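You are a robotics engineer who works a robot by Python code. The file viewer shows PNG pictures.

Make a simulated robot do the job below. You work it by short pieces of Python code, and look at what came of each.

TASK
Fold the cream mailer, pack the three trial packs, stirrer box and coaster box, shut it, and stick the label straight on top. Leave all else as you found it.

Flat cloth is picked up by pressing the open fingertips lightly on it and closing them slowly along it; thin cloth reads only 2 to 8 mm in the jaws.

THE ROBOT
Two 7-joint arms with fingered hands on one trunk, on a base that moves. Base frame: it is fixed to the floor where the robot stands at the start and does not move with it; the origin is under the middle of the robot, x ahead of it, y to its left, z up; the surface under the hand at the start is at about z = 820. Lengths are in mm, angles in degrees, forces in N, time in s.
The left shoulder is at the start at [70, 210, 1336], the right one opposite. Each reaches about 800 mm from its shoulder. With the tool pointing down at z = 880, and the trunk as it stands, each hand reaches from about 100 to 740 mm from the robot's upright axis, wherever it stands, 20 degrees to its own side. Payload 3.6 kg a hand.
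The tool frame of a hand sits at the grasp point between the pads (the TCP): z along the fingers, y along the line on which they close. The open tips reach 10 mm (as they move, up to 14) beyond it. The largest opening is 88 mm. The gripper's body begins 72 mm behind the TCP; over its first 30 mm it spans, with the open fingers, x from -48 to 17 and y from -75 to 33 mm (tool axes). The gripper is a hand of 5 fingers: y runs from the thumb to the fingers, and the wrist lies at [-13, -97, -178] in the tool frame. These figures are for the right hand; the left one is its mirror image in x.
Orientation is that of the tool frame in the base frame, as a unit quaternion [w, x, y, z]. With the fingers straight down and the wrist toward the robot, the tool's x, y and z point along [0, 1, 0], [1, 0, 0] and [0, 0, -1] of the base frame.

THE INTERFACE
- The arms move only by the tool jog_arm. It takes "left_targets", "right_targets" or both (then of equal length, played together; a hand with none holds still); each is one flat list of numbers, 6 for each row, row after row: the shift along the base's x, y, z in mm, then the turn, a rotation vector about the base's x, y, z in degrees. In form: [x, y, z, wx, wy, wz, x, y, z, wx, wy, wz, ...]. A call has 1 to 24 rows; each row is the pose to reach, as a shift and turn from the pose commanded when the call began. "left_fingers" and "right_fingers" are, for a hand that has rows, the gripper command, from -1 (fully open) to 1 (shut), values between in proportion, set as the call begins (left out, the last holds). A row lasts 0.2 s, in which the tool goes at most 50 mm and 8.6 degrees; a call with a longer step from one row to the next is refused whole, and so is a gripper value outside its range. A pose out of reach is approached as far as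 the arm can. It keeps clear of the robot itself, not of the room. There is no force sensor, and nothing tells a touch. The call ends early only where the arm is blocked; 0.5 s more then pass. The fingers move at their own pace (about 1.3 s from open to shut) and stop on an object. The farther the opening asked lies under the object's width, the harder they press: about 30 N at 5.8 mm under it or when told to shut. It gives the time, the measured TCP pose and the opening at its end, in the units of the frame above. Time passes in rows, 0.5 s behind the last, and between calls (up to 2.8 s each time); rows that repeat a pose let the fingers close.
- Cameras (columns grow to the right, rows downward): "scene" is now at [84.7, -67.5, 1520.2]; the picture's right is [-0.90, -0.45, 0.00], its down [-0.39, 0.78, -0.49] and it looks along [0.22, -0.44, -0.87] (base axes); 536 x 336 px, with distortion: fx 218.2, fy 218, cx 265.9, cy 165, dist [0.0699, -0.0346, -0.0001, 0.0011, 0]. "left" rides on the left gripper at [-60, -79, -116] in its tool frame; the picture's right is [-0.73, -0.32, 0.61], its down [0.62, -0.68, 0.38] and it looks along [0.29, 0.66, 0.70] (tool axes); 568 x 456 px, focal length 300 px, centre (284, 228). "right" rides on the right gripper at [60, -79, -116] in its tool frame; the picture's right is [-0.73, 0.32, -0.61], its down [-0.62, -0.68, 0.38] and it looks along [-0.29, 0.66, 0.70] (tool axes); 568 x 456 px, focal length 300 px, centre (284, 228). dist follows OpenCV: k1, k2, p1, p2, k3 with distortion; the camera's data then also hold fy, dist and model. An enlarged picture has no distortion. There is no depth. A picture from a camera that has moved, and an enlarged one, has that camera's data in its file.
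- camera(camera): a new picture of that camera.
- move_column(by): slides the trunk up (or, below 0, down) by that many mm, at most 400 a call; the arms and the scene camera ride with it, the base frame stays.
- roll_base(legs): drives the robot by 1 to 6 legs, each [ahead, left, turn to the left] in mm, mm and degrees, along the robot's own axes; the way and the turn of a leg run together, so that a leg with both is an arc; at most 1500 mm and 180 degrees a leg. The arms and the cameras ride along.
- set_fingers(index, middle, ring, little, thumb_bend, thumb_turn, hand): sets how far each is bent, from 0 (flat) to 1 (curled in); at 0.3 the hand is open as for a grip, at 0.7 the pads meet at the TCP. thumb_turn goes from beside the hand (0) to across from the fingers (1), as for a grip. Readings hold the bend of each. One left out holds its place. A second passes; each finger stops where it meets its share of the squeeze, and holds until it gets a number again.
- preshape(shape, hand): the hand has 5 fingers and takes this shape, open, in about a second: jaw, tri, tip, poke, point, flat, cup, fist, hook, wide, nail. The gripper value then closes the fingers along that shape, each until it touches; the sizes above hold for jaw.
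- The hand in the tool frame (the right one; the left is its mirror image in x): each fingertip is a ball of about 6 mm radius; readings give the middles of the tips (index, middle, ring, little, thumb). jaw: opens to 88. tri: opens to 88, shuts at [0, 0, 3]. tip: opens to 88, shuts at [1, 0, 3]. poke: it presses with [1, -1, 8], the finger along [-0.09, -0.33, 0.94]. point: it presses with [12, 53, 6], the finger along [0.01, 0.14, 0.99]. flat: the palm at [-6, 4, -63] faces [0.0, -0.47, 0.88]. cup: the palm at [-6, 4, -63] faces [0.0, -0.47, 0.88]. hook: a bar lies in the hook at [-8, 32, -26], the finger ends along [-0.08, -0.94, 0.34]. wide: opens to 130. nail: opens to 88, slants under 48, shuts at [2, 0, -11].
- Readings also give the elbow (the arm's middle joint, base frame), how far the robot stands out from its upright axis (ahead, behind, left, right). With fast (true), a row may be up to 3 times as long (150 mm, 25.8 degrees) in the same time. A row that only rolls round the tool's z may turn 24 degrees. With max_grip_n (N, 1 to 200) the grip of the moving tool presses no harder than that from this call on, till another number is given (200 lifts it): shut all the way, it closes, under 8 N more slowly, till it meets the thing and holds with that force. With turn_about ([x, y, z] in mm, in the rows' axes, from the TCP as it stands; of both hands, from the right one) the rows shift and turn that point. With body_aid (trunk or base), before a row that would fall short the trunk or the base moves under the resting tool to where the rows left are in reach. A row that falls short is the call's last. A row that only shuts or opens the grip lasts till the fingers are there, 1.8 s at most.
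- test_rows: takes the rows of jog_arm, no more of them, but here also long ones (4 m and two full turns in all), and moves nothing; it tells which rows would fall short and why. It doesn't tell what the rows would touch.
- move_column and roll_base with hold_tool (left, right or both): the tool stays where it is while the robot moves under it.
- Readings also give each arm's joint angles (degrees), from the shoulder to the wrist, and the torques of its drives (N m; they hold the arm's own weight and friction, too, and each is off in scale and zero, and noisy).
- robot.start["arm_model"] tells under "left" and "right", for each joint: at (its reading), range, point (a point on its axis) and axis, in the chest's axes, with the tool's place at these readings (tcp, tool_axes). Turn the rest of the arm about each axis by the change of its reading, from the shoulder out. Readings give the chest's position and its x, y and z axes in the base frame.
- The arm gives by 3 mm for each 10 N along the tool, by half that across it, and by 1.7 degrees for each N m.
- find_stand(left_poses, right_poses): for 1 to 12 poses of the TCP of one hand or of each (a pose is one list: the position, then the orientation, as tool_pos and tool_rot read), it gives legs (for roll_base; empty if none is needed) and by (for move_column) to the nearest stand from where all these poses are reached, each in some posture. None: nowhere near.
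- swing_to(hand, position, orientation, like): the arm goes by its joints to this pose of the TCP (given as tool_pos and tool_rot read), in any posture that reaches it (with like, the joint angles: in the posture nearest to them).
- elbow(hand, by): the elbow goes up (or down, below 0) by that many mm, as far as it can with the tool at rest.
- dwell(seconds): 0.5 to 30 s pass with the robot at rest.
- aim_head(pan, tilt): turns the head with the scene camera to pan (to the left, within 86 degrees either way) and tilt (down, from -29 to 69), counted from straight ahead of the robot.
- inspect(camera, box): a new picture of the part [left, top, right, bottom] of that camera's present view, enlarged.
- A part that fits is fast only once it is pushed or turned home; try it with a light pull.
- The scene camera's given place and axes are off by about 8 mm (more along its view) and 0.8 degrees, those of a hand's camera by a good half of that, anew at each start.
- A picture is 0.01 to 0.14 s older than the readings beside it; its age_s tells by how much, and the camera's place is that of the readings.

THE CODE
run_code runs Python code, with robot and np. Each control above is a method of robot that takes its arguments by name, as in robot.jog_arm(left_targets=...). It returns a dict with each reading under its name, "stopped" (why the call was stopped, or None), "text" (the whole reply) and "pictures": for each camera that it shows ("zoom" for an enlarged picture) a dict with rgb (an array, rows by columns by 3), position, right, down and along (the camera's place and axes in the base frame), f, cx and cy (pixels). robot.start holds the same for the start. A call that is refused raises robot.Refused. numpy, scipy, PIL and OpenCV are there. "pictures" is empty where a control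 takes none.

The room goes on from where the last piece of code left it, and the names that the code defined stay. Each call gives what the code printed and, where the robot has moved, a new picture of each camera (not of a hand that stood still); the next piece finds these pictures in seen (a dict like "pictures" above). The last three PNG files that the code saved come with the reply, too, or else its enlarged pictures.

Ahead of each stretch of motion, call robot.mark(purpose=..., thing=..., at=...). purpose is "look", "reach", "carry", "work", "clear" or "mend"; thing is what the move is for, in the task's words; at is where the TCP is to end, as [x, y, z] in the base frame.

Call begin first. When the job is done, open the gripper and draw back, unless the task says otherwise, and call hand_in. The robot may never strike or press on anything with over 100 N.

Request:
begin()

```text
The code runs in /workdir/runs/start0.
t: 0.0
left_tool_pos: [560.2, -103.1, 986.5]
left_tool_rot: [-0.002, 0.708, 0.707, 0.0]
left_width: 87.7
left_shape: jaw
left_bend: [0.3, 0.3, 0.3, 0.3, 0.3, 0.97]
left_fingertips: [[-5.6, 49.6, 1.6], [8.6, 50.8, 2.4], [23.0, 49.8, -0.8], [36.0, 48.0, -16.3], [-0.1, -50.2, 0.3]]
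left_joint angles: [59.4, -0.9, -79.9, 71.3, 22.4, -77.3, 74.0]
left_joint torques: [11.71, -1.8, 1.11, 2.54, -0.32, 0.08, 0.09]
left_elbow: [335.8, 176.5, 1182.4]
right_tool_pos: [215.3, -645.6, 1046.4]
right_tool_rot: [-0.001, 0.707, 0.708, -0.001]
right_width: 87.5
right_shape: jaw
right_bend: [0.3, 0.3, 0.3, 0.3, 0.3, 0.97]
right_fingertips: [[5.2, 49.4, 1.9], [-9.5, 50.6, 3.3], [-23.2, 50.1, -0.4], [-36.2, 48.5, -15.6], [0.6, -50.2, 0.9]]
right_joint angles: [13.8, 119.2, -86.7, 91.0, 38.8, 33.7, 57.9]
right_joint torques: [1.41, 15.25, 1.92, -2.93, 0.26, 0.37, 0.11]
right_elbow: [41.2, -494.5, 1458.2]
trunk travel left (down, up): [-872.0, 68.0]
robot x, y, heading: [-0.6, -0.7, -0.0]
stands out: [623.0, 267.0, 267.0, 713.0]
chest position: [3.1, -2.7, 1337.0]
chest axes: [[1.0, 0.0, -0.0018], [0.0, 1.0, 0.0023], [0.0018, -0.0023, 1.0]]
head pan, tilt: [-63.5, 60.4]
at 0 s; pictures: scene, right, left
```

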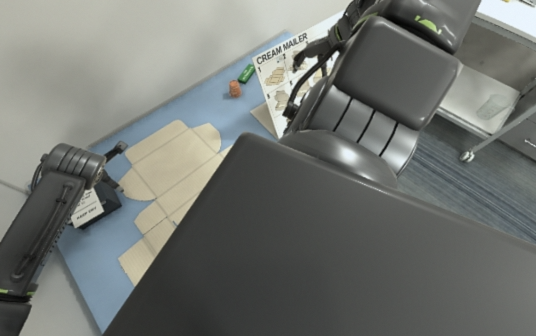

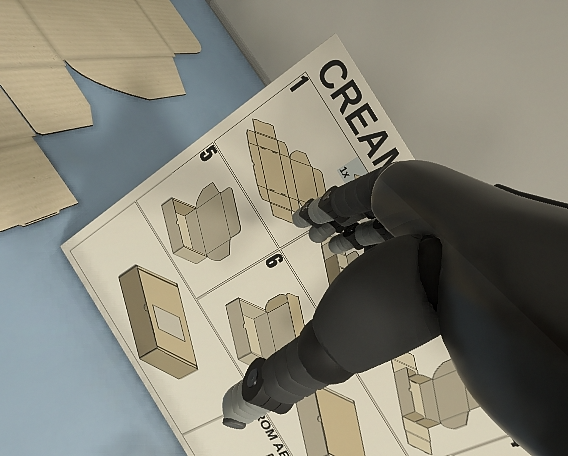

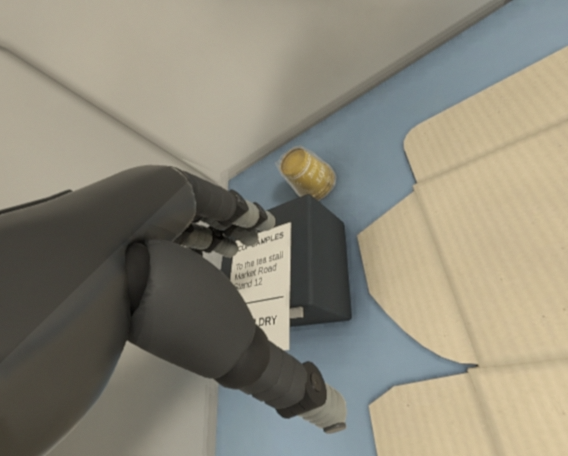

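```python
import numpy as np, json
from PIL import Image
print(robot.start.keys())
for k,v in robot.start.items():
    if k not in('pictures',): print(k, ':', v)
for k,p in robot.start['pictures'].items():
    print(k,{a:(b if a!='rgb' else b.shape) for a,b in p.items()})
r=robot.inspect(camera='scene',box=[230,0,400,140])
r=robot.inspect(camera='scene',box=[40,100,260,300])
print(r['text'])
```

```text
dict_keys(['stopped', 'text', 't', 'left_tool_pos', 'left_tool_rot', 'left_width', 'left_shape', 'left_bend', 'left_fingertips', 'left_joint angles', 'left_joint torques', 'left_elbow', 'right_tool_pos', 'right_tool_rot', 'right_width', 'right_shape', 'right_bend', 'right_fingertips', 'right_joint angles', 'right_joint torques', 'right_elbow', 'trunk travel left (down, up)', 'robot x, y, heading', 'stands out', 'chest position', 'chest axes', 'head pan, tilt', 'pictures', 'arm_model'])
stopped : None
text : t: 0.0
left_tool_pos: [560.2, -103.1, 986.5]
left_tool_rot: [-0.002, 0.708, 0.707, 0.0]
left_width: 87.7
left_shape: jaw
left_bend: [0.3, 0.3, 0.3, 0.3, 0.3, 0.97]
left_fingertips: [[-5.6, 49.6, 1.6], [8.6, 50.8, 2.4], [23.0, 49.8, -0.8], [36.0, 48.0, -16.3], [-0.1, -50.2, 0.3]]
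left_joint angles: [59.4, -0.9, -79.9, 71.3, 22.4, -77.3, 74.0]
left_joint torques: [11.71, -1.8, 1.11, 2.54, -0.32, 0.08, 0.09]
left_elbow: [335.8, 176.5, 1182.4]
right_tool_pos: [215.3, -645.6, 1046.4]
right_tool_rot: [-0.001, 0.707, 0.708, -0.001]
right_width: 87.5
right_shape: jaw
right_bend: [0.3, 0.3, 0.3, 0.3, 0.3, 0.97]
right_fingertips: [[5.2, 49.4, 1.9], [-9.5, 50.6, 3.3], [-23.2, 50.1, -0.4], [-36.2, 48.5, -15.6], [0.6, -50.2, 0.9]]
right_joint angles: [13.8, 119.2, -86.7, 91.0, 38.8, 33.7, 57.9]
right_joint torques: [1.41, 15.25, 1.92, -2.93, 0.26, 0.37, 0.11]
right_elbow: [41.2, -494.5, 1458.2]
trunk travel left (down, up): [-872.0, 68.0]
robot x, y, heading: [-0.6, -0.7, -0.0]
stands out: [623.0, 267.0, 267.0, 713.0]
chest position: [3.1, -2.7, 1337.0]
chest axes: [[1.0, 0.0, -0.0018], [0.0, 1.0, 0.0023], [0.0018, -0.0023, 1.0]]
head pan, tilt: [-63.5, 60.4]
t : 0.0
left_tool_pos : [560.2, -103.1, 986.5]
left_tool_rot : [-0.002, 0.708, 0.707, 0.0]
left_width : 87.7
left_shape : jaw
left_bend : [0.3, 0.3, 0.3, 0.3, 0.3, 0.97]
left_fingertips : [[-5.6, 49.6, 1.6], [8.6, 50.8, 2.4], [23.0, 49.8, -0.8], [36.0, 48.0, -16.3], [-0.1, -50.2, 0.3]]
left_joint angles : [59.4, -0.9, -79.9, 71.3, 22.4, -77.3, 74.0]
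left_joint torques : [11.71, -1.8, 1.11, 2.54, -0.32, 0.08, 0.09]
left_elbow : [335.8, 176.5, 1182.4]
right_tool_pos : [215.3, -645.6, 1046.4]
right_tool_rot : [-0.001, 0.707, 0.708, -0.001]
right_width : 87.5
right_shape : jaw
right_bend : [0.3, 0.3, 0.3, 0.3, 0.3, 0.97]
right_fingertips : [[5.2, 49.4, 1.9], [-9.5, 50.6, 3.3], [-23.2, 50.1, -0.4], [-36.2, 48.5, -15.6], [0.6, -50.2, 0.9]]
right_joint angles : [13.8, 119.2, -86.7, 91.0, 38.8, 33.7, 57.9]
right_joint torques : [1.41, 15.25, 1.92, -2.93, 0.26, 0.37, 0.11]
right_elbow : [41.2, -494.5, 1458.2]
trunk travel left (down, up) : [-872.0, 68.0]
robot x, y, heading : [-0.6, -0.7, -0.0]
stands out : [623.0, 267.0, 267.0, 713.0]
chest position : [3.1, -2.7, 1337.0]
chest axes : [[1.0, 0.0, -0.0018], [0.0, 1.0, 0.0023], [0.0018, -0.0023, 1.0]]
head pan, tilt : [-63.5, 60.4]
arm_model : {'left': {'at': [59.4, -0.92, -79.86, 71.33, 22.42, -77.31, 73.96], 'range': [[-66.0, 170.0], [-23.0, 147.0], [-147.0, 147.0], [2.0, 144.0], [-164.0, 164.0], [-81.0, 81.0], [-172.0, 172.0]], 'point': [[67.5, 145.5, -0.1], [67.5, 213.4, -0.2], [146.8, 211.8, -46.9], [334.1, 179.5, -151.1], [389.5, 100.8, -167.5], [458.3, -84.9, -169.2], [491.5, -85.1, -213.1]], 'axis': [[0.0, -1.0, 0.0023], [0.5074, 0.002, 0.8617], [-0.8616, 0.0173, 0.5073], [-0.5019, -0.178, -0.8464], [-0.3475, 0.9376, 0.0089], [-0.7661, -0.2784, -0.5793], [-0.6039, 0.0029, 0.7971]], 'slides': [False, False, False, False, False, False, False], 'tcp': [555.6, -98.1, -346.8], 'tool_axes': [[-0.0001, 1.0, -0.0036], [1.0, 0.0001, 0.0026], [0.0026, -0.0036, -1.0]]}, 'right': {'at': [13.81, 119.18, -86.68, 91.03, 38.78, 33.68, 57.95], 'range': [[-66.0, 170.0], [-23.0, 147.0], [-147.0, 147.0], [2.0, 144.0], [-164.0, 164.0], [-81.0, 81.0], [-172.0, 172.0]], 'point': [[67.5, -139.2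, 0.6], [67.5, -207.2, 0.8], [56.7, -287.4, 44.5], [39.3, -488.9, 122.4], [61.0, -558.6, 57.6], [114.1, -652.3, -108.6], [147.3, -652.4, -152.5]], 'axis': [[0.0, -1.0, 0.0023], [-0.9707, -0.0006, -0.2404], [-0.1172, -0.872, 0.4753], [0.9569, 0.0289, 0.2891], [0.2679, -0.473, -0.8393], [0.6755, -0.529, 0.5137], [0.6039, -0.0029, -0.797]], 'slides': [False, False, False, False, False, False, False], 'tcp': [211.4, -640.3, -286.3], 'tool_axes': [[0.0001, 1.0, -0.0035], [1.0, -0.0001, 0.0026], [0.0026, -0.0035, -1.0]]}}
scene {'position': array([  84.7,  -67.5, 1520.2]), 'right': array([-8.950e-01, -4.461e-01,  6.000e-04]), 'down': array([-0.3886,  0.779 , -0.4921]), 'along': array([ 0.2191, -0.4406, -0.8705]), 'f': 218.2, 'cx': 265.9, 'cy': 165.0, 'fy': 218.0, 'dist': array([ 0.0699, -0.0346, -0.0001,  0.0011,  0.    ]), 'model': 'radial', 'age_s': 0.041, 'rgb': (336, 536, 3)}
right {'position': array([ 136.1, -586.7, 1162.5]), 'right': array([ 0.3238, -0.7265,  0.606 ]), 'down': array([-0.6815, -0.6234, -0.3832]), 'along': array([ 0.6562, -0.289 , -0.6971]), 'f': 299.5, 'cx': 284.0, 'cy': 228.0, 'age_s': 0.042, 'rgb': (456, 568, 3)}
left {'position': array([ 480.4, -164.5, 1103.2]), 'right': array([-0.324 , -0.7246, -0.6083]), 'down': array([-0.6812,  0.6248, -0.3814]), 'along': array([ 0.6565,  0.2908, -0.6961]), 'f': 299.5, 'cx': 284.0, 'cy': 228.0, 'age_s': 0.026, 'rgb': (456, 568, 3)}
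1.68 times; it has an f, cx and cy of its own
at 0 s; pictures: 002_zoom.png, 003_zoom.png
```

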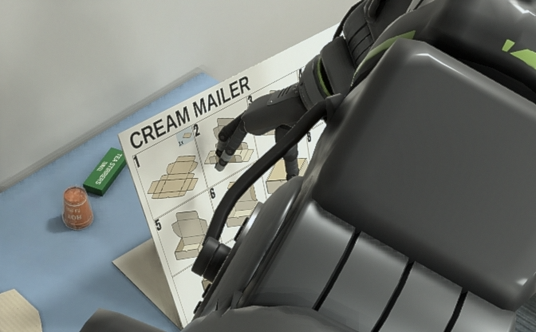

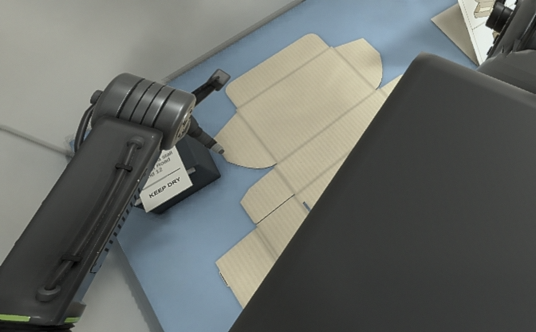

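```python
import cv2
def ray(p,u,v):
    if 'dist' in p and p['dist'] is not None and np.any(p['dist']):
        K=np.array([[p['f'],0,p['cx']],[0,p.get('fy',p['f']),p['cy']],[0,0,1]])
        x,y=cv2.undistortPointsIter(np.array([[[u,v]]],float),K,np.array(p['dist'],float),None,None,(3,100,1e-9))[0,0]
    else:
        x=(u-p['cx'])/p['f']; y=(v-p['cy'])/p.get('fy',p['f'])
    d=x*np.array(p['right'])+y*np.array(p['down'])+np.array(p['along'])
    return np.array(p['position'],float),d/np.linalg.norm(d)
def onz(p,u,v,z=820):
    o,d=ray(p,u,v); return o+d*(z-o[2])/d[2]
def proj(p,X):
    X=np.atleast_2d(np.array(X,float))-np.array(p['position'])
    x=X@np.array(p['right']);y=X@np.array(p['down']);z=X@np.array(p['along'])
    x=x/z;y=y/z
    if 'dist' in p and p['dist'] is not None:
        k1,k2,p1,p2,k3=p['dist'];r2=x*x+y*y
        c=1+k1*r2+k2*r2**2+k3*r2**3
        x,y=x*c+2*p1*x*y+p2*(r2+2*x*x),y*c+p1*(r2+2*y*y)+2*p2*x*y
    return np.c_[x*p['f']+p['cx'],y*p.get('fy',p['f'])+p['cy']]
S0=robot.start['pictures']
for uv in [(287,31),(56,241),(100,333),(177,120),(124,153),(118,259),(235,90),(246,73),(90,210)]:
    print(uv,onz(S0['scene'],*uv).round())
robot.mark(purpose='look',thing='cream mailer',at=[560,-103,986])
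r=robot.aim_head(pan=-20,tilt=55)
print(r['text'])
```

```text
(287, 31) [  534. -1227.   820.]
(56, 241) [707.  93. 820.]
(100, 333) [418. 198. 820.]
(177, 120) [ 684. -449.  820.]
(124, 153) [ 757. -232.  820.]
(118, 259) [505.  50. 820.]
(235, 90) [ 560. -709.  820.]
(246, 73) [ 571. -831.  820.]
(90, 210) [693. -20. 820.]
t: 1.5
left_tool_pos: [560.3, -103.4, 986.8]
left_tool_rot: [-0.002, 0.708, 0.707, 0.0]
left_width: 87.7
left_shape: jaw
left_bend: [0.3, 0.3, 0.3, 0.3, 0.3, 0.97]
left_fingertips: [[-5.6, 49.6, 1.6], [8.6, 50.8, 2.4], [23.0, 49.8, -0.8], [36.0, 48.0, -16.3], [-0.1, -50.2, 0.3]]
left_joint angles: [59.5, -1.0, -79.8, 71.2, 22.5, -77.4, 73.9]
left_joint torques: [11.78, -1.72, 1.11, 2.61, -0.31, 0.11, 0.07]
left_elbow: [337.4, 177.5, 1184.2]
right_tool_pos: [215.2, -645.5, 1046.4]
right_tool_rot: [-0.001, 0.707, 0.708, -0.001]
right_width: 87.5
right_shape: jaw
right_bend: [0.3, 0.3, 0.3, 0.3, 0.3, 0.97]
right_fingertips: [[5.2, 49.4, 1.9], [-9.5, 50.6, 3.3], [-23.2, 50.1, -0.4], [-36.2, 48.5, -15.6], [0.6, -50.2, 0.9]]
right_joint angles: [13.7, 119.2, -86.6, 91.0, 38.7, 33.7, 58.1]
right_joint torques: [1.21, 15.3, 2.0, -2.81, 0.25, 0.33, 0.08]
right_elbow: [41.2, -494.5, 1458.2]
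trunk travel left (down, up): [-872.0, 68.0]
robot x, y, heading: [-0.6, -0.7, -0.0]
stands out: [623.0, 267.0, 267.0, 713.0]
chest position: [3.1, -2.8, 1337.0]
chest axes: [[1.0, 0.0, -0.0019], [0.0, 1.0, 0.0024], [0.0019, -0.0024, 1.0]]
head pan, tilt: [-20.0, 55.0]
at 2 s; pictures: scene
```

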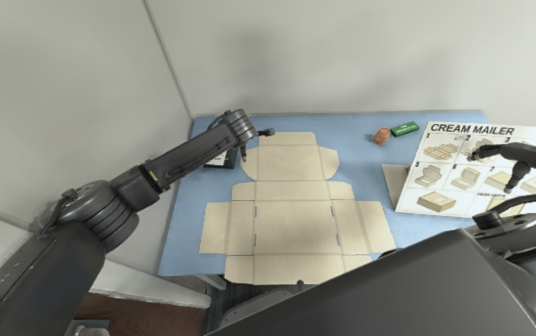

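```python
S1=seen['scene']
print({a:(b if a!='rgb' else b.shape) for a,b in S1.items()})
Z={}
def zoom(cam,box,name=None):
    r=robot.inspect(camera=cam,box=box); p=r['pictures']['zoom']
    if name: Z[name]=p
    return p
zoom('scene',[180,120,410,290],'blank')
zoom('scene',[385,115,536,225],'sheet')
zoom('scene',[350,105,440,160],'goods')
for uv in [(194,117),(159,275),(481,110),(300,280),(224,280),(199,253)]:
    print(uv,onz(S1,*uv).round())
```

```text
{'position': array([ 126.3,  -30.4, 1527.3]), 'right': array([-0.342 , -0.9397, -0.0016]), 'down': array([-0.7705,  0.2814, -0.5719]), 'along': array([ 0.5379, -0.1944, -0.8203]), 'f': 218.2, 'cx': 265.9, 'cy': 165.0, 'fy': 218.0, 'dist': array([ 0.0699, -0.0346, -0.0001,  0.0011,  0.    ]), 'model': 'radial', 'age_s': 0.045, 'rgb': (336, 536, 3)}
(194, 117) [958.  22. 820.]
(159, 275) [333. 223. 820.]
(481, 110) [  541. -1227.   820.]
(300, 280) [ 181. -152.  820.]
(224, 280) [255.  51. 820.]
(199, 253) [352. 106. 820.]
at 2 s; pictures: 006_zoom.png, 007_zoom.png, 008_zoom.png
```

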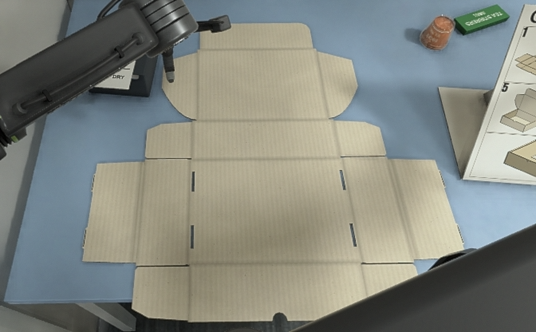

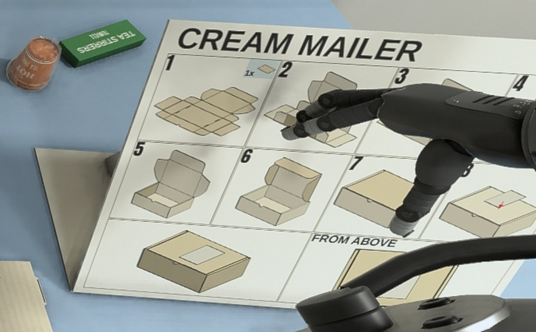

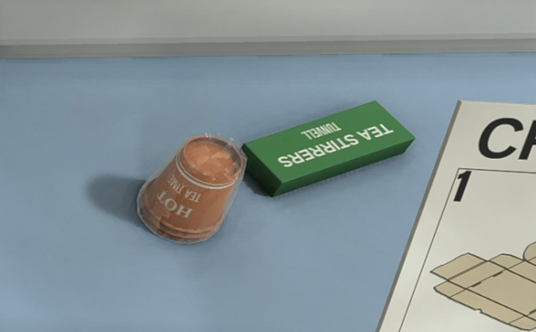

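```python
zoom('scene',[410,130,480,175],'s1')
zoom('scene',[400,160,490,220],'s2')
zoom('scene',[466,120,536,215],'s3')
```

```text
at 2 s; pictures: 009_zoom.png, 010_zoom.png, 011_zoom.png
```

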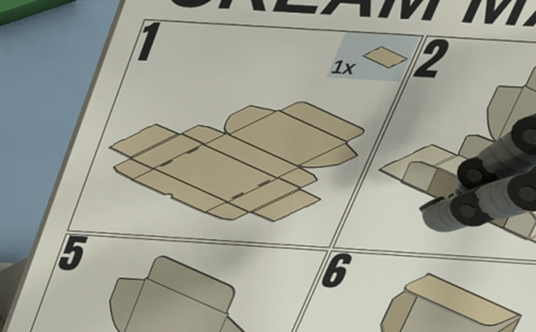

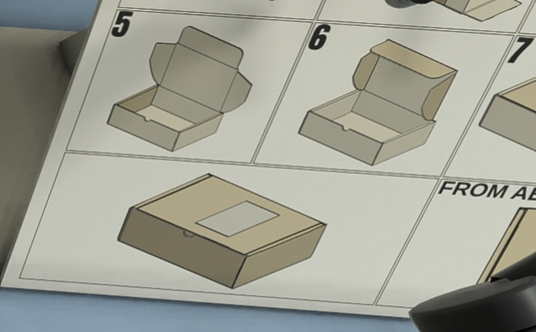

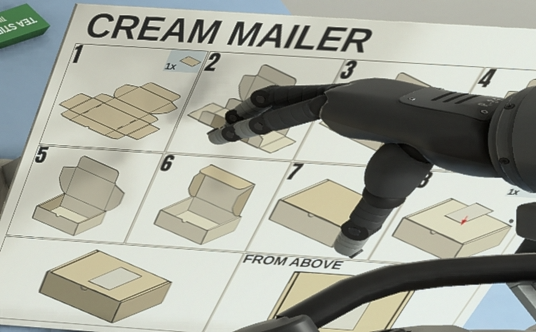

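```python
zoom('right',[220,100,380,260],'r1')
zoom('right',[100,160,320,390],'r2')
zoom('right',[280,300,500,456],'r3')
```

```text
at 2 s; pictures: 012_zoom.png, 013_zoom.png, 014_zoom.png
```

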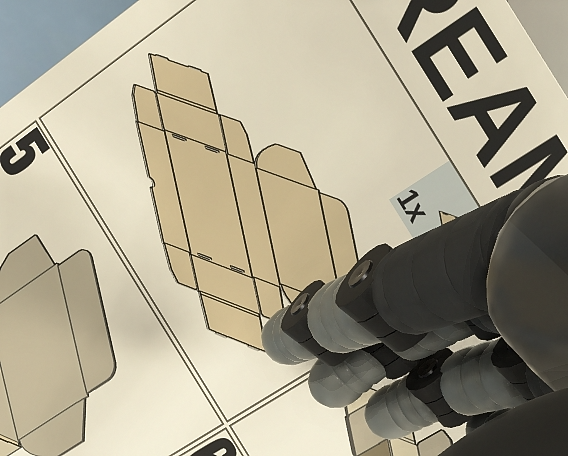

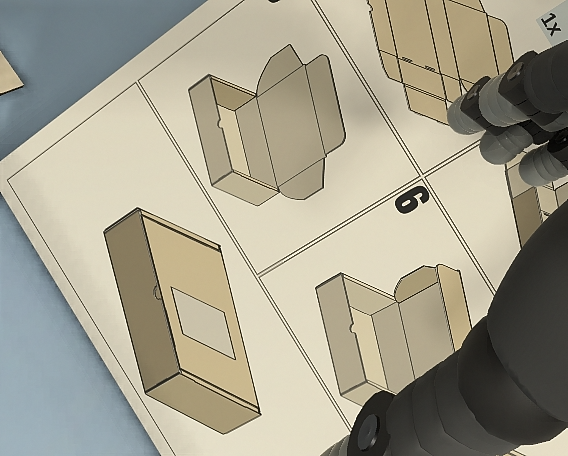

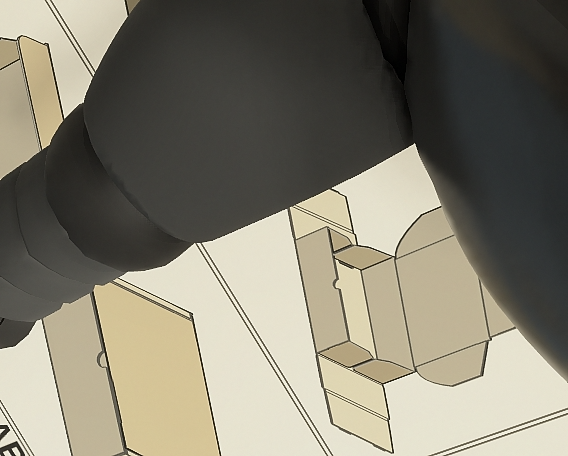

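```python
zoom('left',[200,130,400,370],'l1')
zoom('left',[260,130,360,210],'l2')
zoom('scene',[190,130,260,185],'l3')
```

```text
at 2 s; pictures: 015_zoom.png, 016_zoom.png, 017_zoom.png
```

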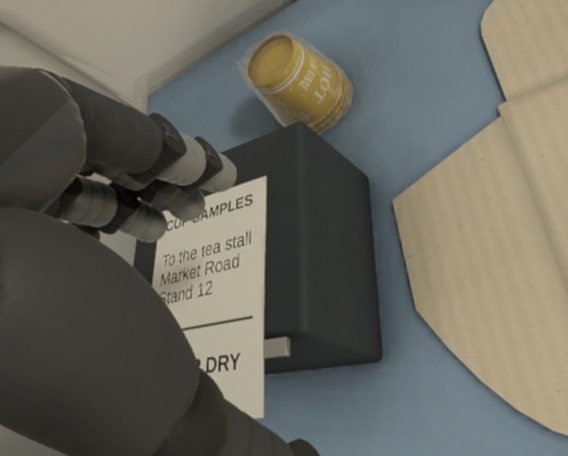

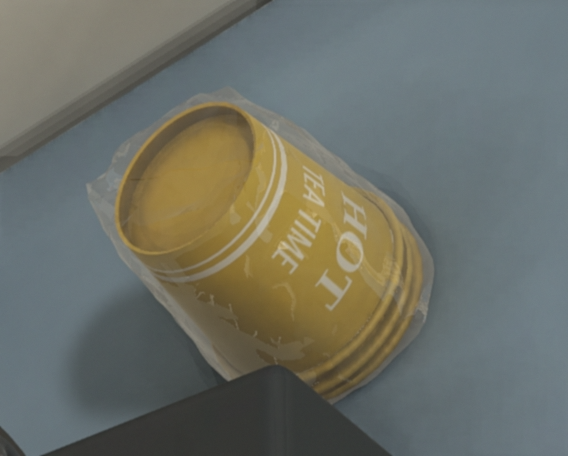

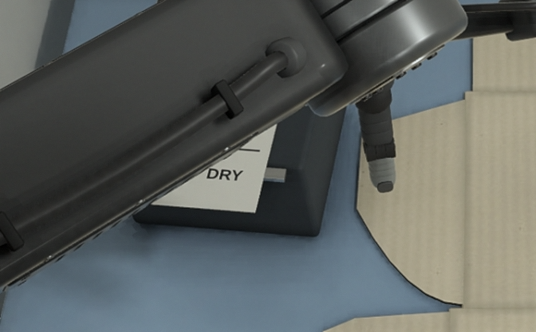

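```python
robot.mark(purpose='look',thing='trial packs and coaster box',at=[215,-645,1046])
r=robot.aim_head(pan=-55,tilt=35)
S2=r['pictures']['scene']
```

```text
Traceback (most recent call last):
  File "code7", line 3, in <module>
    S2=r['pictures']['scene']
       ~~~~~~~~~~~~~^^^^^^^^^
KeyError: 'scene'
at 3 s; pictures: scene
```

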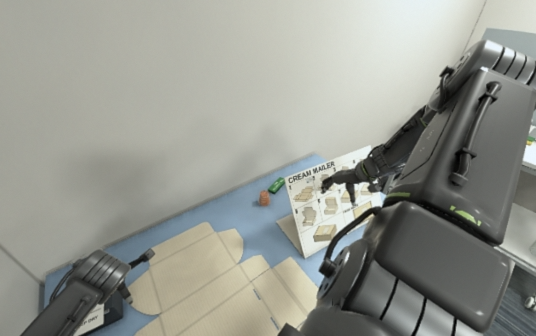

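```python
S2=seen['scene']
th=np.radians(-18.3)
def Rz(t): return np.array([[np.cos(t),-np.sin(t),0],[np.sin(t),np.cos(t),0],[0,0,1]])
def ortho(p,xr,yr,z=822,s=1.5,th=th,grid=50,org=(0,0)):
    # table frame: X away from the robot, Y to the left. picture: up=+X, left=+Y
    H=int((xr[1]-xr[0])*s);W=int((yr[1]-yr[0])*s)
    X=xr[1]-(np.arange(H)+.5)/s;Y=yr[1]-(np.arange(W)+.5)/s
    XX,YY=np.meshgrid(X,Y,indexing='ij')
    P=np.stack([XX.ravel(),YY.ravel(),np.full(XX.size,z)],1)@Rz(th).T+np.array([org[0],org[1],0])
    uv=proj(p,P).astype(np.float32).reshape(H,W,2)
    im=cv2.remap(np.ascontiguousarray(p['rgb']),uv[...,0],uv[...,1],cv2.INTER_CUBIC)
    if grid:
        for x in range(int(np.ceil(xr[0]/grid))*grid,int(xr[1])+1,grid):
            r=int((xr[1]-x)*s)
            cv2.putText(im,str(x),(2,r+4),0,.4,(255,0,0),1)
            for y in range(int(np.ceil(yr[0]/grid))*grid,int(yr[1])+1,grid):
                c=int((yr[1]-y)*s); cv2.drawMarker(im,(c,r),(255,0,0),cv2.MARKER_CROSS,5,1)
        for y in range(int(np.ceil(yr[0]/grid))*grid,int(yr[1])+1,grid):
            c=int((yr[1]-y)*s); cv2.putText(im,str(y),(c-12,12),0,.4,(255,0,0),1)
    return im
def save(im,n): Image.fromarray(im).save(n)
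save(ortho(Z['blank'],(190,860),(-440,350),s=1.4),'o1.png')
save(ortho(S1,(150,1000),(-1050,400),s=0.8,grid=100),'o2.png')
```

```text
at 3 s; pictures: o1.png, o2.png
```

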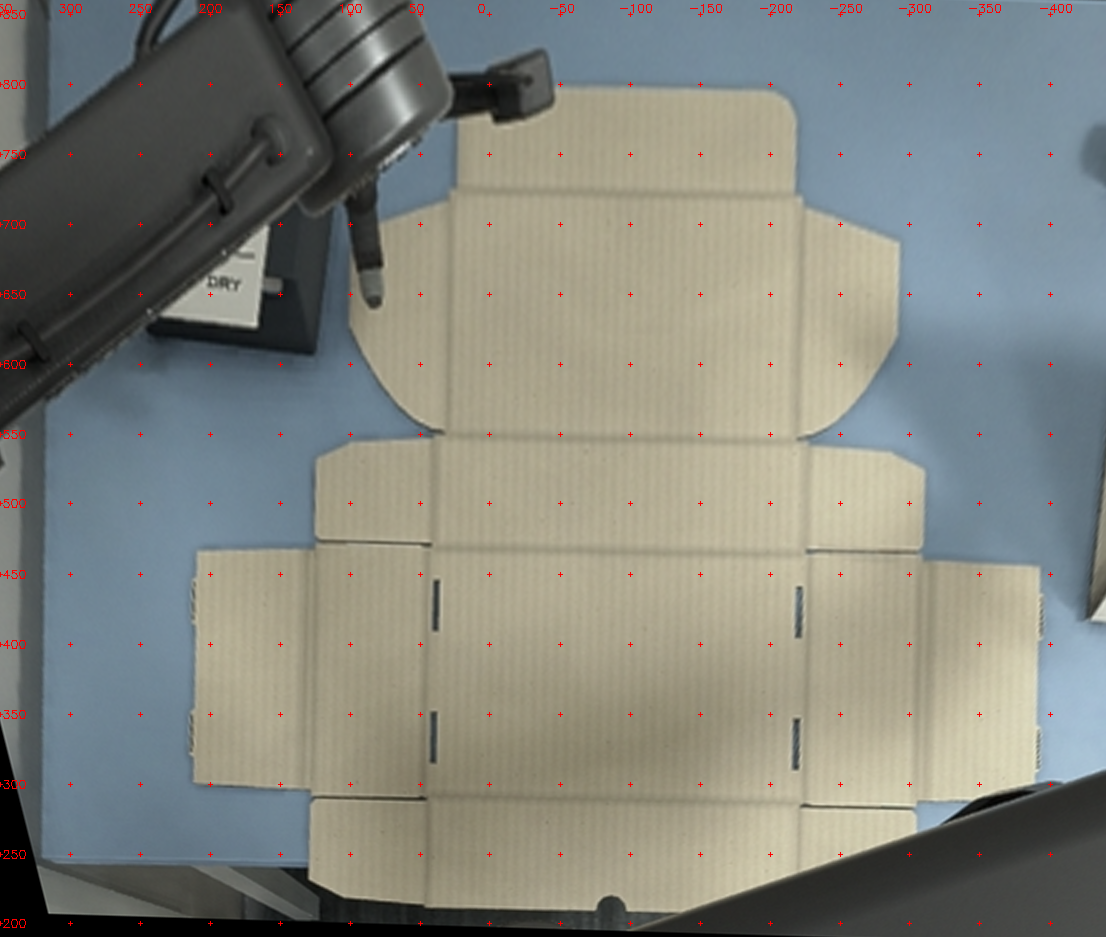

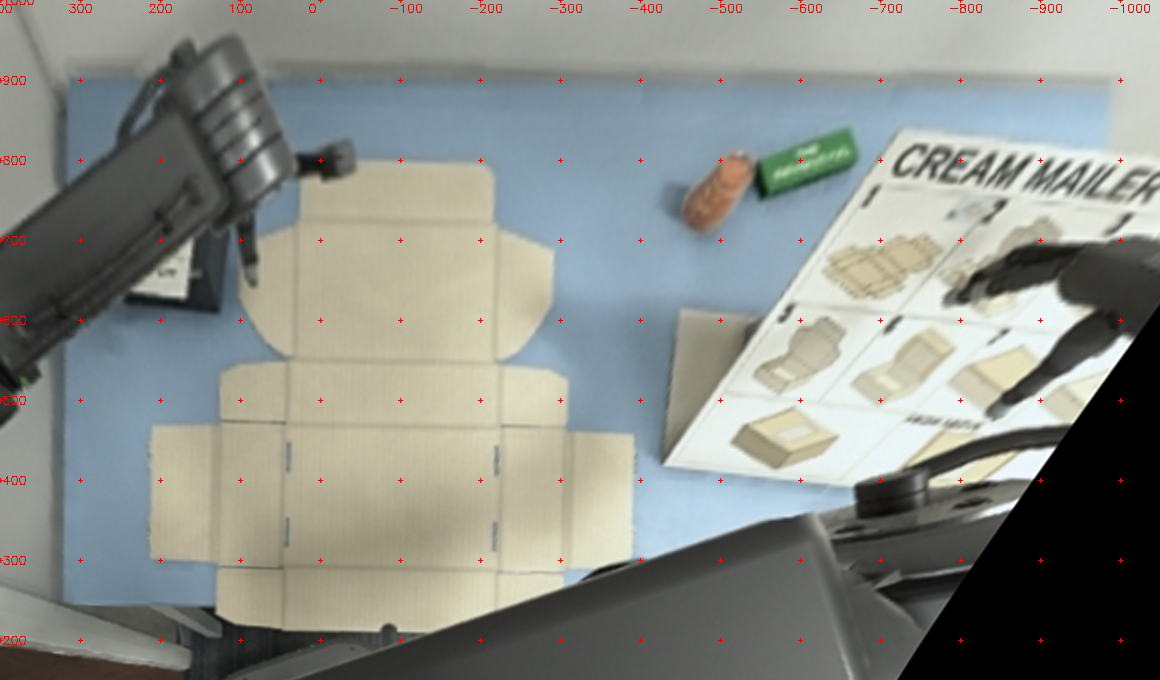

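```python
zoom('right',[0,150,100,240],'re1')
zoom('right',[20,20,220,150],'re2')
zoom('left',[350,310,530,456],'le1')
```

```text
at 3 s; pictures: 020_zoom.png, 021_zoom.png, 022_zoom.png
```

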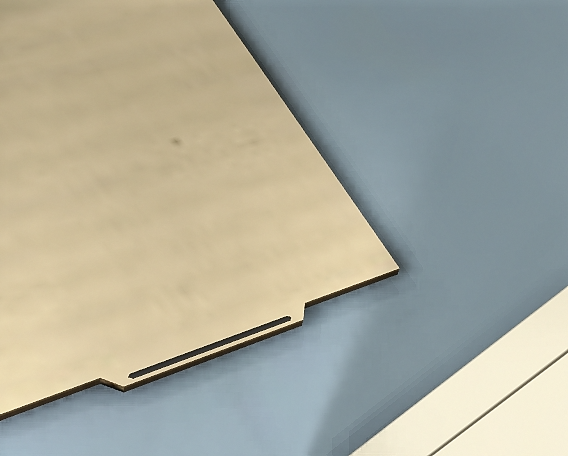

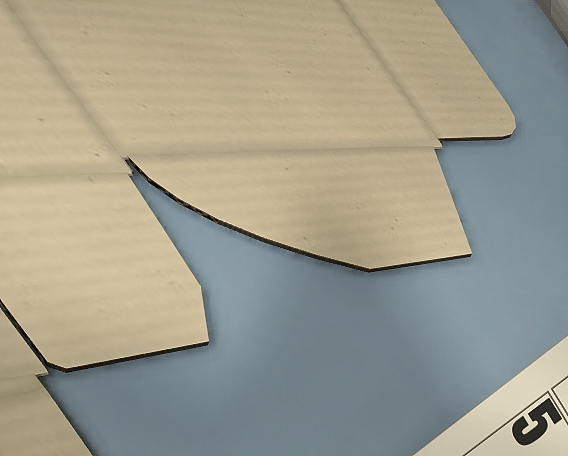

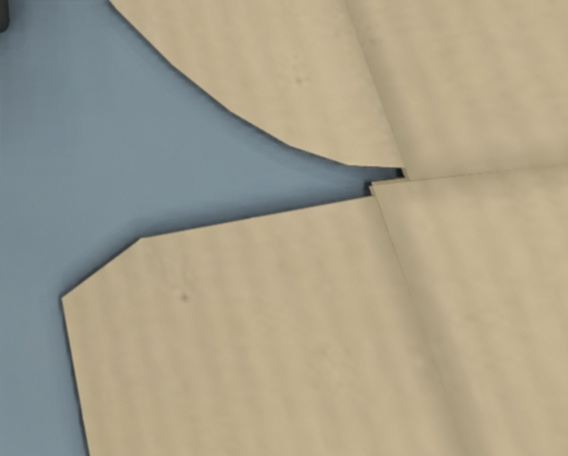

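```python
zoom('right',[205,365,300,440],'t1')
zoom('right',[280,180,380,260],'t2')
zoom('left',[275,365,370,440],'t3')
```

```text
at 3 s; pictures: 023_zoom.png, 024_zoom.png, 025_zoom.png
```

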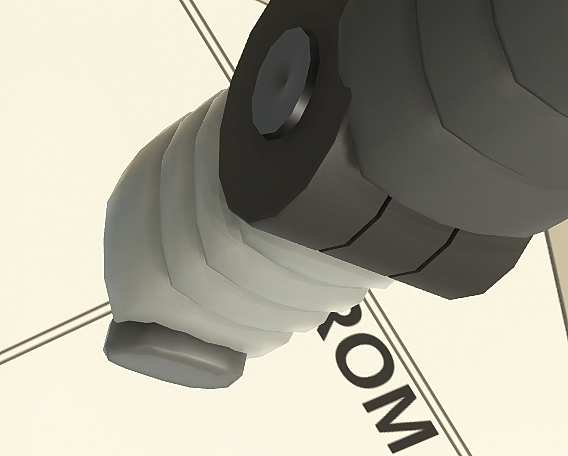

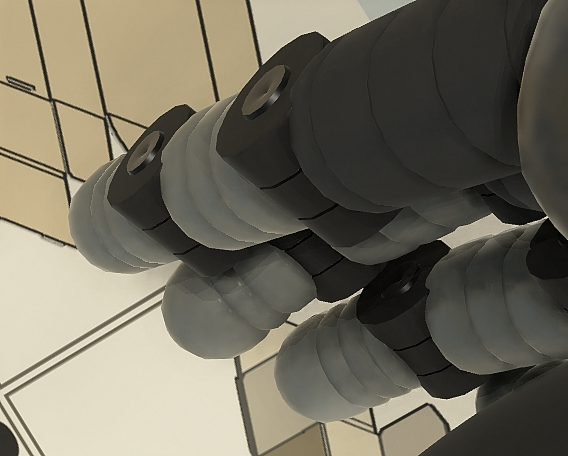

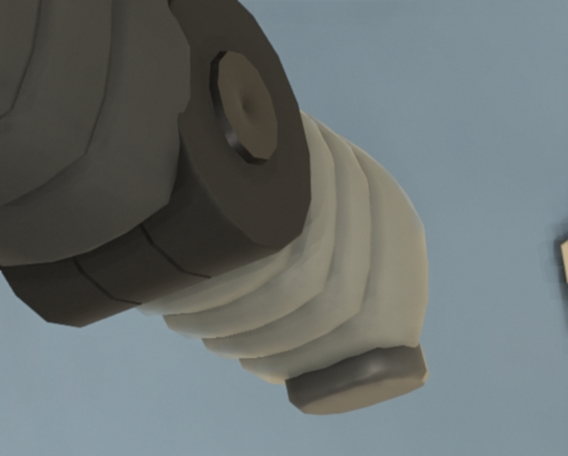

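```python
th=np.radians(-19.3)
def T(p): return Rz(-th)@np.array(p,float)
for uv,z in [((210,296),0),((209,307),0),((213,290),0),((200,336),0),((225,288),0),((300,290),0)]:
    print(uv,T(onz(S1,*uv,z)).round())
# room corner: vertical line, two rays
for uv in [(145,0),(191,112)]:
    o,d=ray(S1,*uv);print('S1',T(o).round(),T(d).round(3), T(d)[1]/T(d)[0])
for uv in [(0,45),(222,175)]:
    o,d=ray(S0['left'],*uv);print('L',T(o).round(),T(d).round(3), T(d)[1]/T(d)[0])
print('trolley wheel',T(onz(S0['scene'],466,158,30)).round())
print('cup y', T(onz(S0['left'],312,178,830)).round())
Image.fromarray(S1['rgb'][200:336,0:300]).resize((1200,544),Image.LANCZOS).save('c.png')
```

```text
(210, 296) [252. 346.   0.]
(209, 307) [198. 344.   0.]
(213, 290) [282. 332.   0.]
(200, 336) [ 70. 374.   0.]
(225, 288) [291. 261.   0.]
(300, 290) [ 275. -191.    0.]
S1 [ 129.   13. 1527.] [ 0.873  0.387 -0.296] 0.44388013838913887
S1 [ 129.   13. 1527.] [ 0.714  0.306 -0.63 ] 0.42872273338834643
L [ 508.    4. 1103.] [0.733 0.676 0.075] 0.9216148995021147
L [ 508.    4. 1103.] [ 0.663  0.57  -0.485] 0.859115437025426
trolley wheel [ -325. -1773.    30.]
cup y [769. 145. 830.]
at 3 s; pictures: c.png
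```

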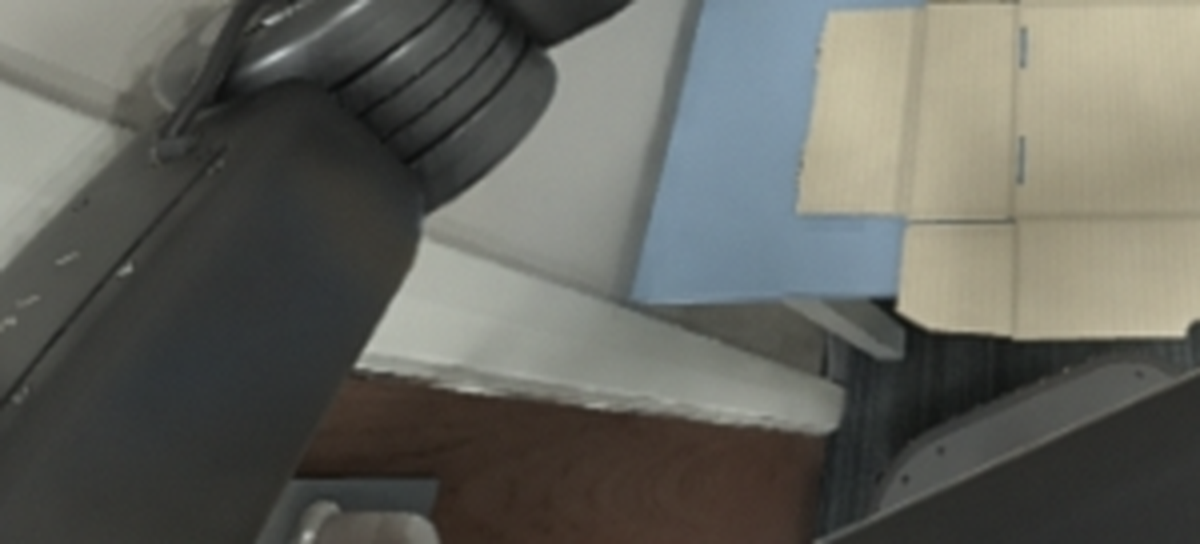

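```python
from scipy.spatial.transform import Rotation as Ro
ST={'r':robot.start}
def upd(r):
    ST['r']=r; return r
def show(r=None,hands=('left','right')):
    r=r or ST['r']
    print('t',r['t'],'stopped',r['stopped'],'base',r['robot x, y, heading'],'chest',r['chest position'])
    for h in hands:
        print(h,'pos',r[h+'_tool_pos'],'rot',r[h+'_tool_rot'],'w',r[h+'_width'],r[h+'_shape'],'q',r[h+'_joint angles'],'elb',r[h+'_elbow'])
robot.mark(purpose='reach',thing='cream mailer',at=[420,-373,986])
r=upd(robot.roll_base(legs=[[-58,-102,-19.4]]))
show()
r=upd(robot.aim_head(pan=0,tilt=55))
print(r['text'])
```

```text
t 5.2 stopped None base [-81.1, -89.2, -19.6] chest [-70.4, -95.4, 1335.7]
left pos [420.5, -375.0, 986.7] rot [-0.002, 0.817, 0.577, 0.0] w 87.7 jaw q [59.4, -0.9, -79.8, 71.3, 22.5, -77.3, 73.9] elb [300.8, -37.5, 1183.4]
right pos [-85.4, -771.3, 1046.2] rot [-0.001, 0.816, 0.577, 0.0] w 87.8 jaw q [13.7, 119.2, -86.6, 91.1, 38.7, 33.7, 58.1] elb [-199.1, -570.7, 1457.2]
t: 6.8
left_tool_pos: [418.9, -376.2, 985.6]
left_tool_rot: [-0.001, 0.817, 0.577, 0.0]
left_width: 87.7
left_shape: jaw
left_bend: [0.3, 0.3, 0.3, 0.3, 0.3, 0.97]
left_fingertips: [[-5.6, 49.6, 1.6], [8.6, 50.8, 2.4], [23.0, 49.8, -0.8], [36.0, 48.0, -16.3], [-0.1, -50.2, 0.3]]
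left_joint angles: [59.4, -1.0, -79.8, 71.3, 22.5, -77.4, 73.9]
left_joint torques: [11.72, -1.56, 1.11, 2.66, -0.31, 0.11, 0.11]
left_elbow: [300.8, -37.5, 1183.4]
right_tool_pos: [-86.8, -771.9, 1046.6]
right_tool_rot: [-0.001, 0.816, 0.577, 0.0]
right_width: 87.8
right_shape: jaw
right_bend: [0.3, 0.3, 0.3, 0.3, 0.3, 0.97]
right_fingertips: [[5.2, 49.4, 1.9], [-9.5, 50.6, 3.3], [-23.2, 50.1, -0.4], [-36.2, 48.5, -15.6], [0.6, -50.2, 0.9]]
right_joint angles: [13.7, 119.2, -86.6, 91.0, 38.7, 33.7, 58.1]
right_joint torques: [1.32, 15.33, 2.03, -2.7, 0.28, 0.36, 0.09]
right_elbow: [-199.1, -570.7, 1457.2]
trunk travel left (down, up): [-872.0, 68.0]
robot x, y, heading: [-81.1, -89.1, -19.6]
stands out: [623.0, 267.0, 267.0, 713.0]
chest position: [-72.0, -95.5, 1335.9]
chest axes: [[0.9424, -0.3345, -0.0019], [0.3345, 0.9424, 0.0024], [0.001, -0.0028, 1.0]]
head pan, tilt: [-0.1, 55.0]
at 7 s; pictures: scene, right, left
```

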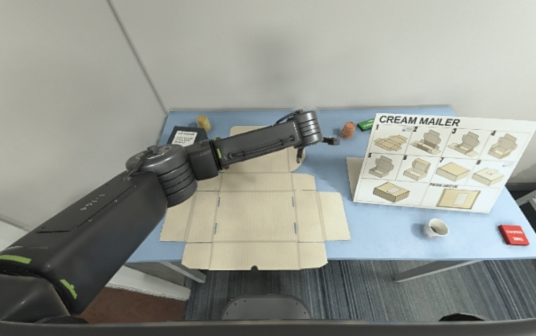

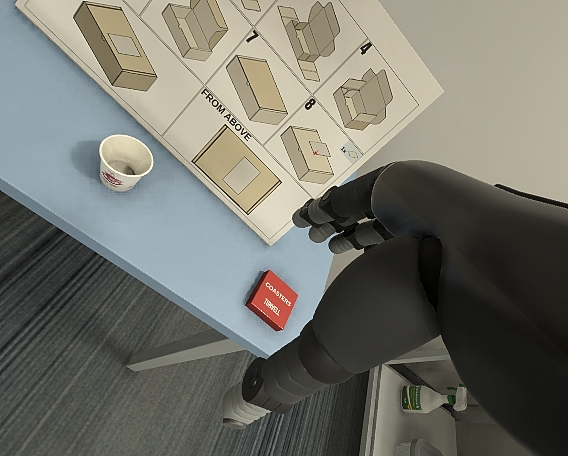

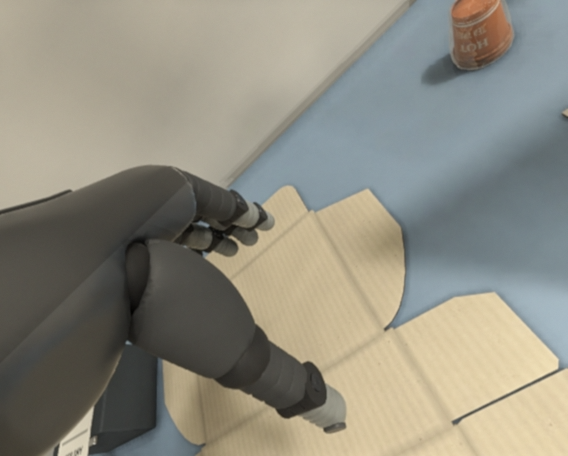

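```python
S3=seen['scene'];L3=seen['left'];R3=seen['right']
zoom('scene',[350,105,536,225],'sheet2')
zoom('right',[150,0,400,230],'sheet3')
zoom('scene',[150,100,270,175],'lab')
```

```text
at 7 s; pictures: 029_zoom.png, 030_zoom.png, 031_zoom.png
```

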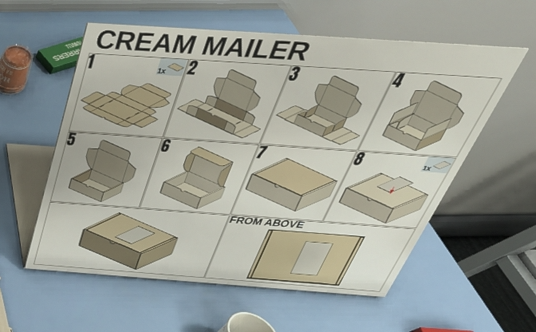

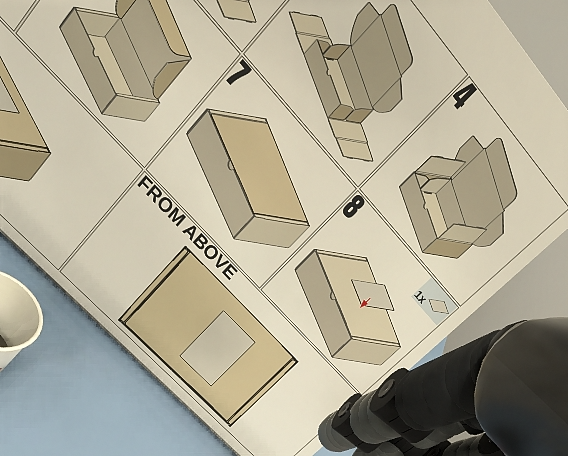

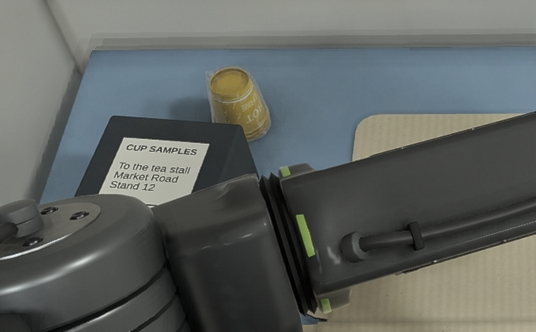

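```python
zoom('right',[185,110,305,225],'above')
zoom('right',[270,0,400,140],'st34')
zoom('scene',[405,120,495,180],'st23')
```

```text
at 7 s; pictures: 032_zoom.png, 033_zoom.png, 034_zoom.png
```

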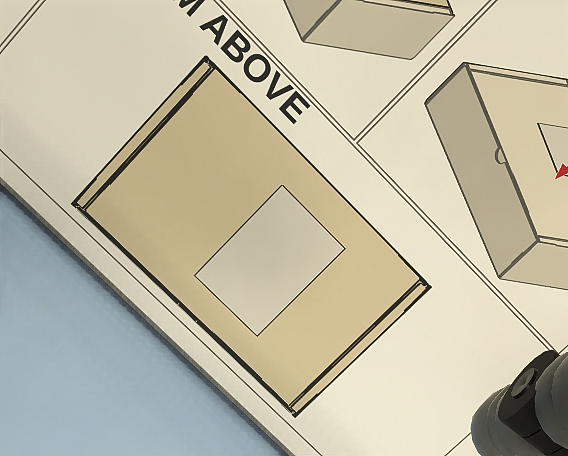

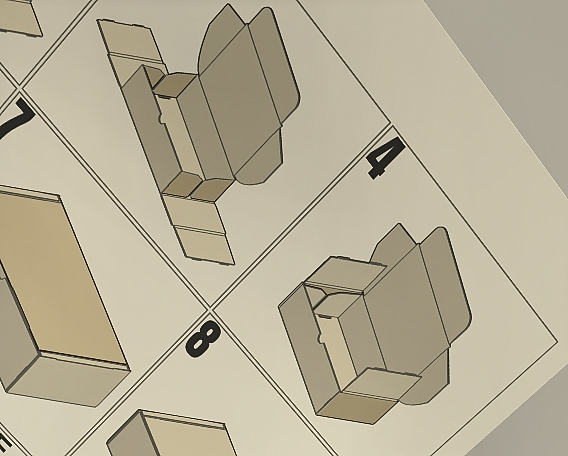

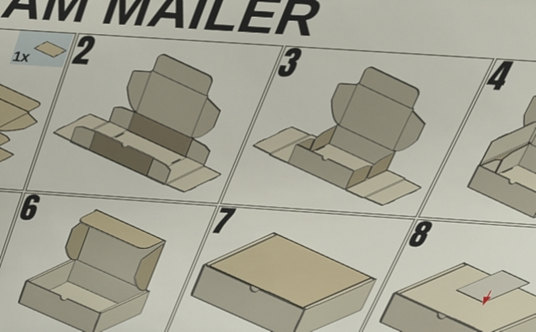

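```python
def q2R(q): return Ro.from_quat([q[1],q[2],q[3],q[0]]).as_matrix()
def R2q(R):
    q=Ro.from_matrix(R).as_quat(); return [float(q[3]),float(q[0]),float(q[1]),float(q[2])]
def plane_view(p,O,ex,ey,xr,yr,s=4,grid=10,lab=2):
    # picture right=ex, picture down=ey
    W=int((xr[1]-xr[0])*s);H=int((yr[1]-yr[0])*s)
    a=xr[0]+(np.arange(W)+.5)/s;b=yr[0]+(np.arange(H)+.5)/s
    B,A=np.meshgrid(b,a,indexing='ij')
    P=np.array(O)+A.reshape(-1,1)*np.array(ex)+B.reshape(-1,1)*np.array(ey)
    uv=proj(p,P).astype(np.float32).reshape(H,W,2)
    im=cv2.remap(np.ascontiguousarray(p['rgb']),uv[...,0],uv[...,1],cv2.INTER_CUBIC)
    if grid:
        for x in range(int(np.ceil(xr[0]/grid))*grid,int(xr[1])+1,grid):
            c=int((x-xr[0])*s)
            if (x//grid)%lab==0: cv2.putText(im,str(x),(c-10,12),0,.4,(255,0,0),1)
            for y in range(int(np.ceil(yr[0]/grid))*grid,int(yr[1])+1,grid):
                cv2.drawMarker(im,(c,int((y-yr[0])*s)),(255,0,0),cv2.MARKER_CROSS,3,1)
        for y in range(int(np.ceil(yr[0]/grid))*grid,int(yr[1])+1,grid):
            if (y//grid)%lab==0: cv2.putText(im,str(y),(2,int((y-yr[0])*s)+4),0,.4,(255,0,0),1)
    return im
r=ST['r'];Rt=q2R(r['right_tool_rot']);pt=np.array(r['right_tool_pos'])
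im=plane_view(R3,pt+Rt[:,0]*3,Rt[:,1],Rt[:,2],(-90,90),(-130,30),s=5)
im=np.clip((im/255.)**0.6*255,0,255).astype(np.uint8)
save(im,'prof.png')
for t in r['right_fingertips']: print(proj(R3,pt+Rt@np.array(t)).round())
# arm model
AM=robot.start['arm_model']
def fk(h,q,full=False):
    m=AM[h];R=np.eye(3);t=np.zeros(3);pts=[];axs=[]
    for i in range(7):
        p=R@np.array(m['point'][i])+t;a=R@np.array(m['axis'][i]);a=a/np.linalg.norm(a)
        pts.append(p);axs.append(a)
        Ri=Ro.from_rotvec(a*np.radians(q[i]-m['at'][i])).as_matrix()
        R=Ri@R;t=Ri@(t-p)+p
    P=R@np.array(m['tcp'])+t;Q=R@np.array(m['tool_axes']).T
    return (P,Q,np.array(pts),np.array(axs)) if full else (P,Q)
for h in('left','right'):
    P,Q=fk(h,r[h+'_joint angles']);C=np.array(r['chest axes']).T
    print(h,(np.array(r['chest position'])+C@P).round(1),(np.array(r['chest position'])+C.T@P).round(1),r[h+'_tool_pos'])
```

```text
[[298. 214.]]
[[314. 228.]]
[[333. 240.]]
[[365. 247.]]
[[232. 389.]]
left [ 417.9 -373.1  988. ] [484.8  -3.5 990.1] [418.9, -376.2, 985.6]
right [ -87.3 -768.9 1047.8] [ 341.9 -629.  1051.8] [-86.8, -771.9, 1046.6]
at 7 s; pictures: prof.png
```

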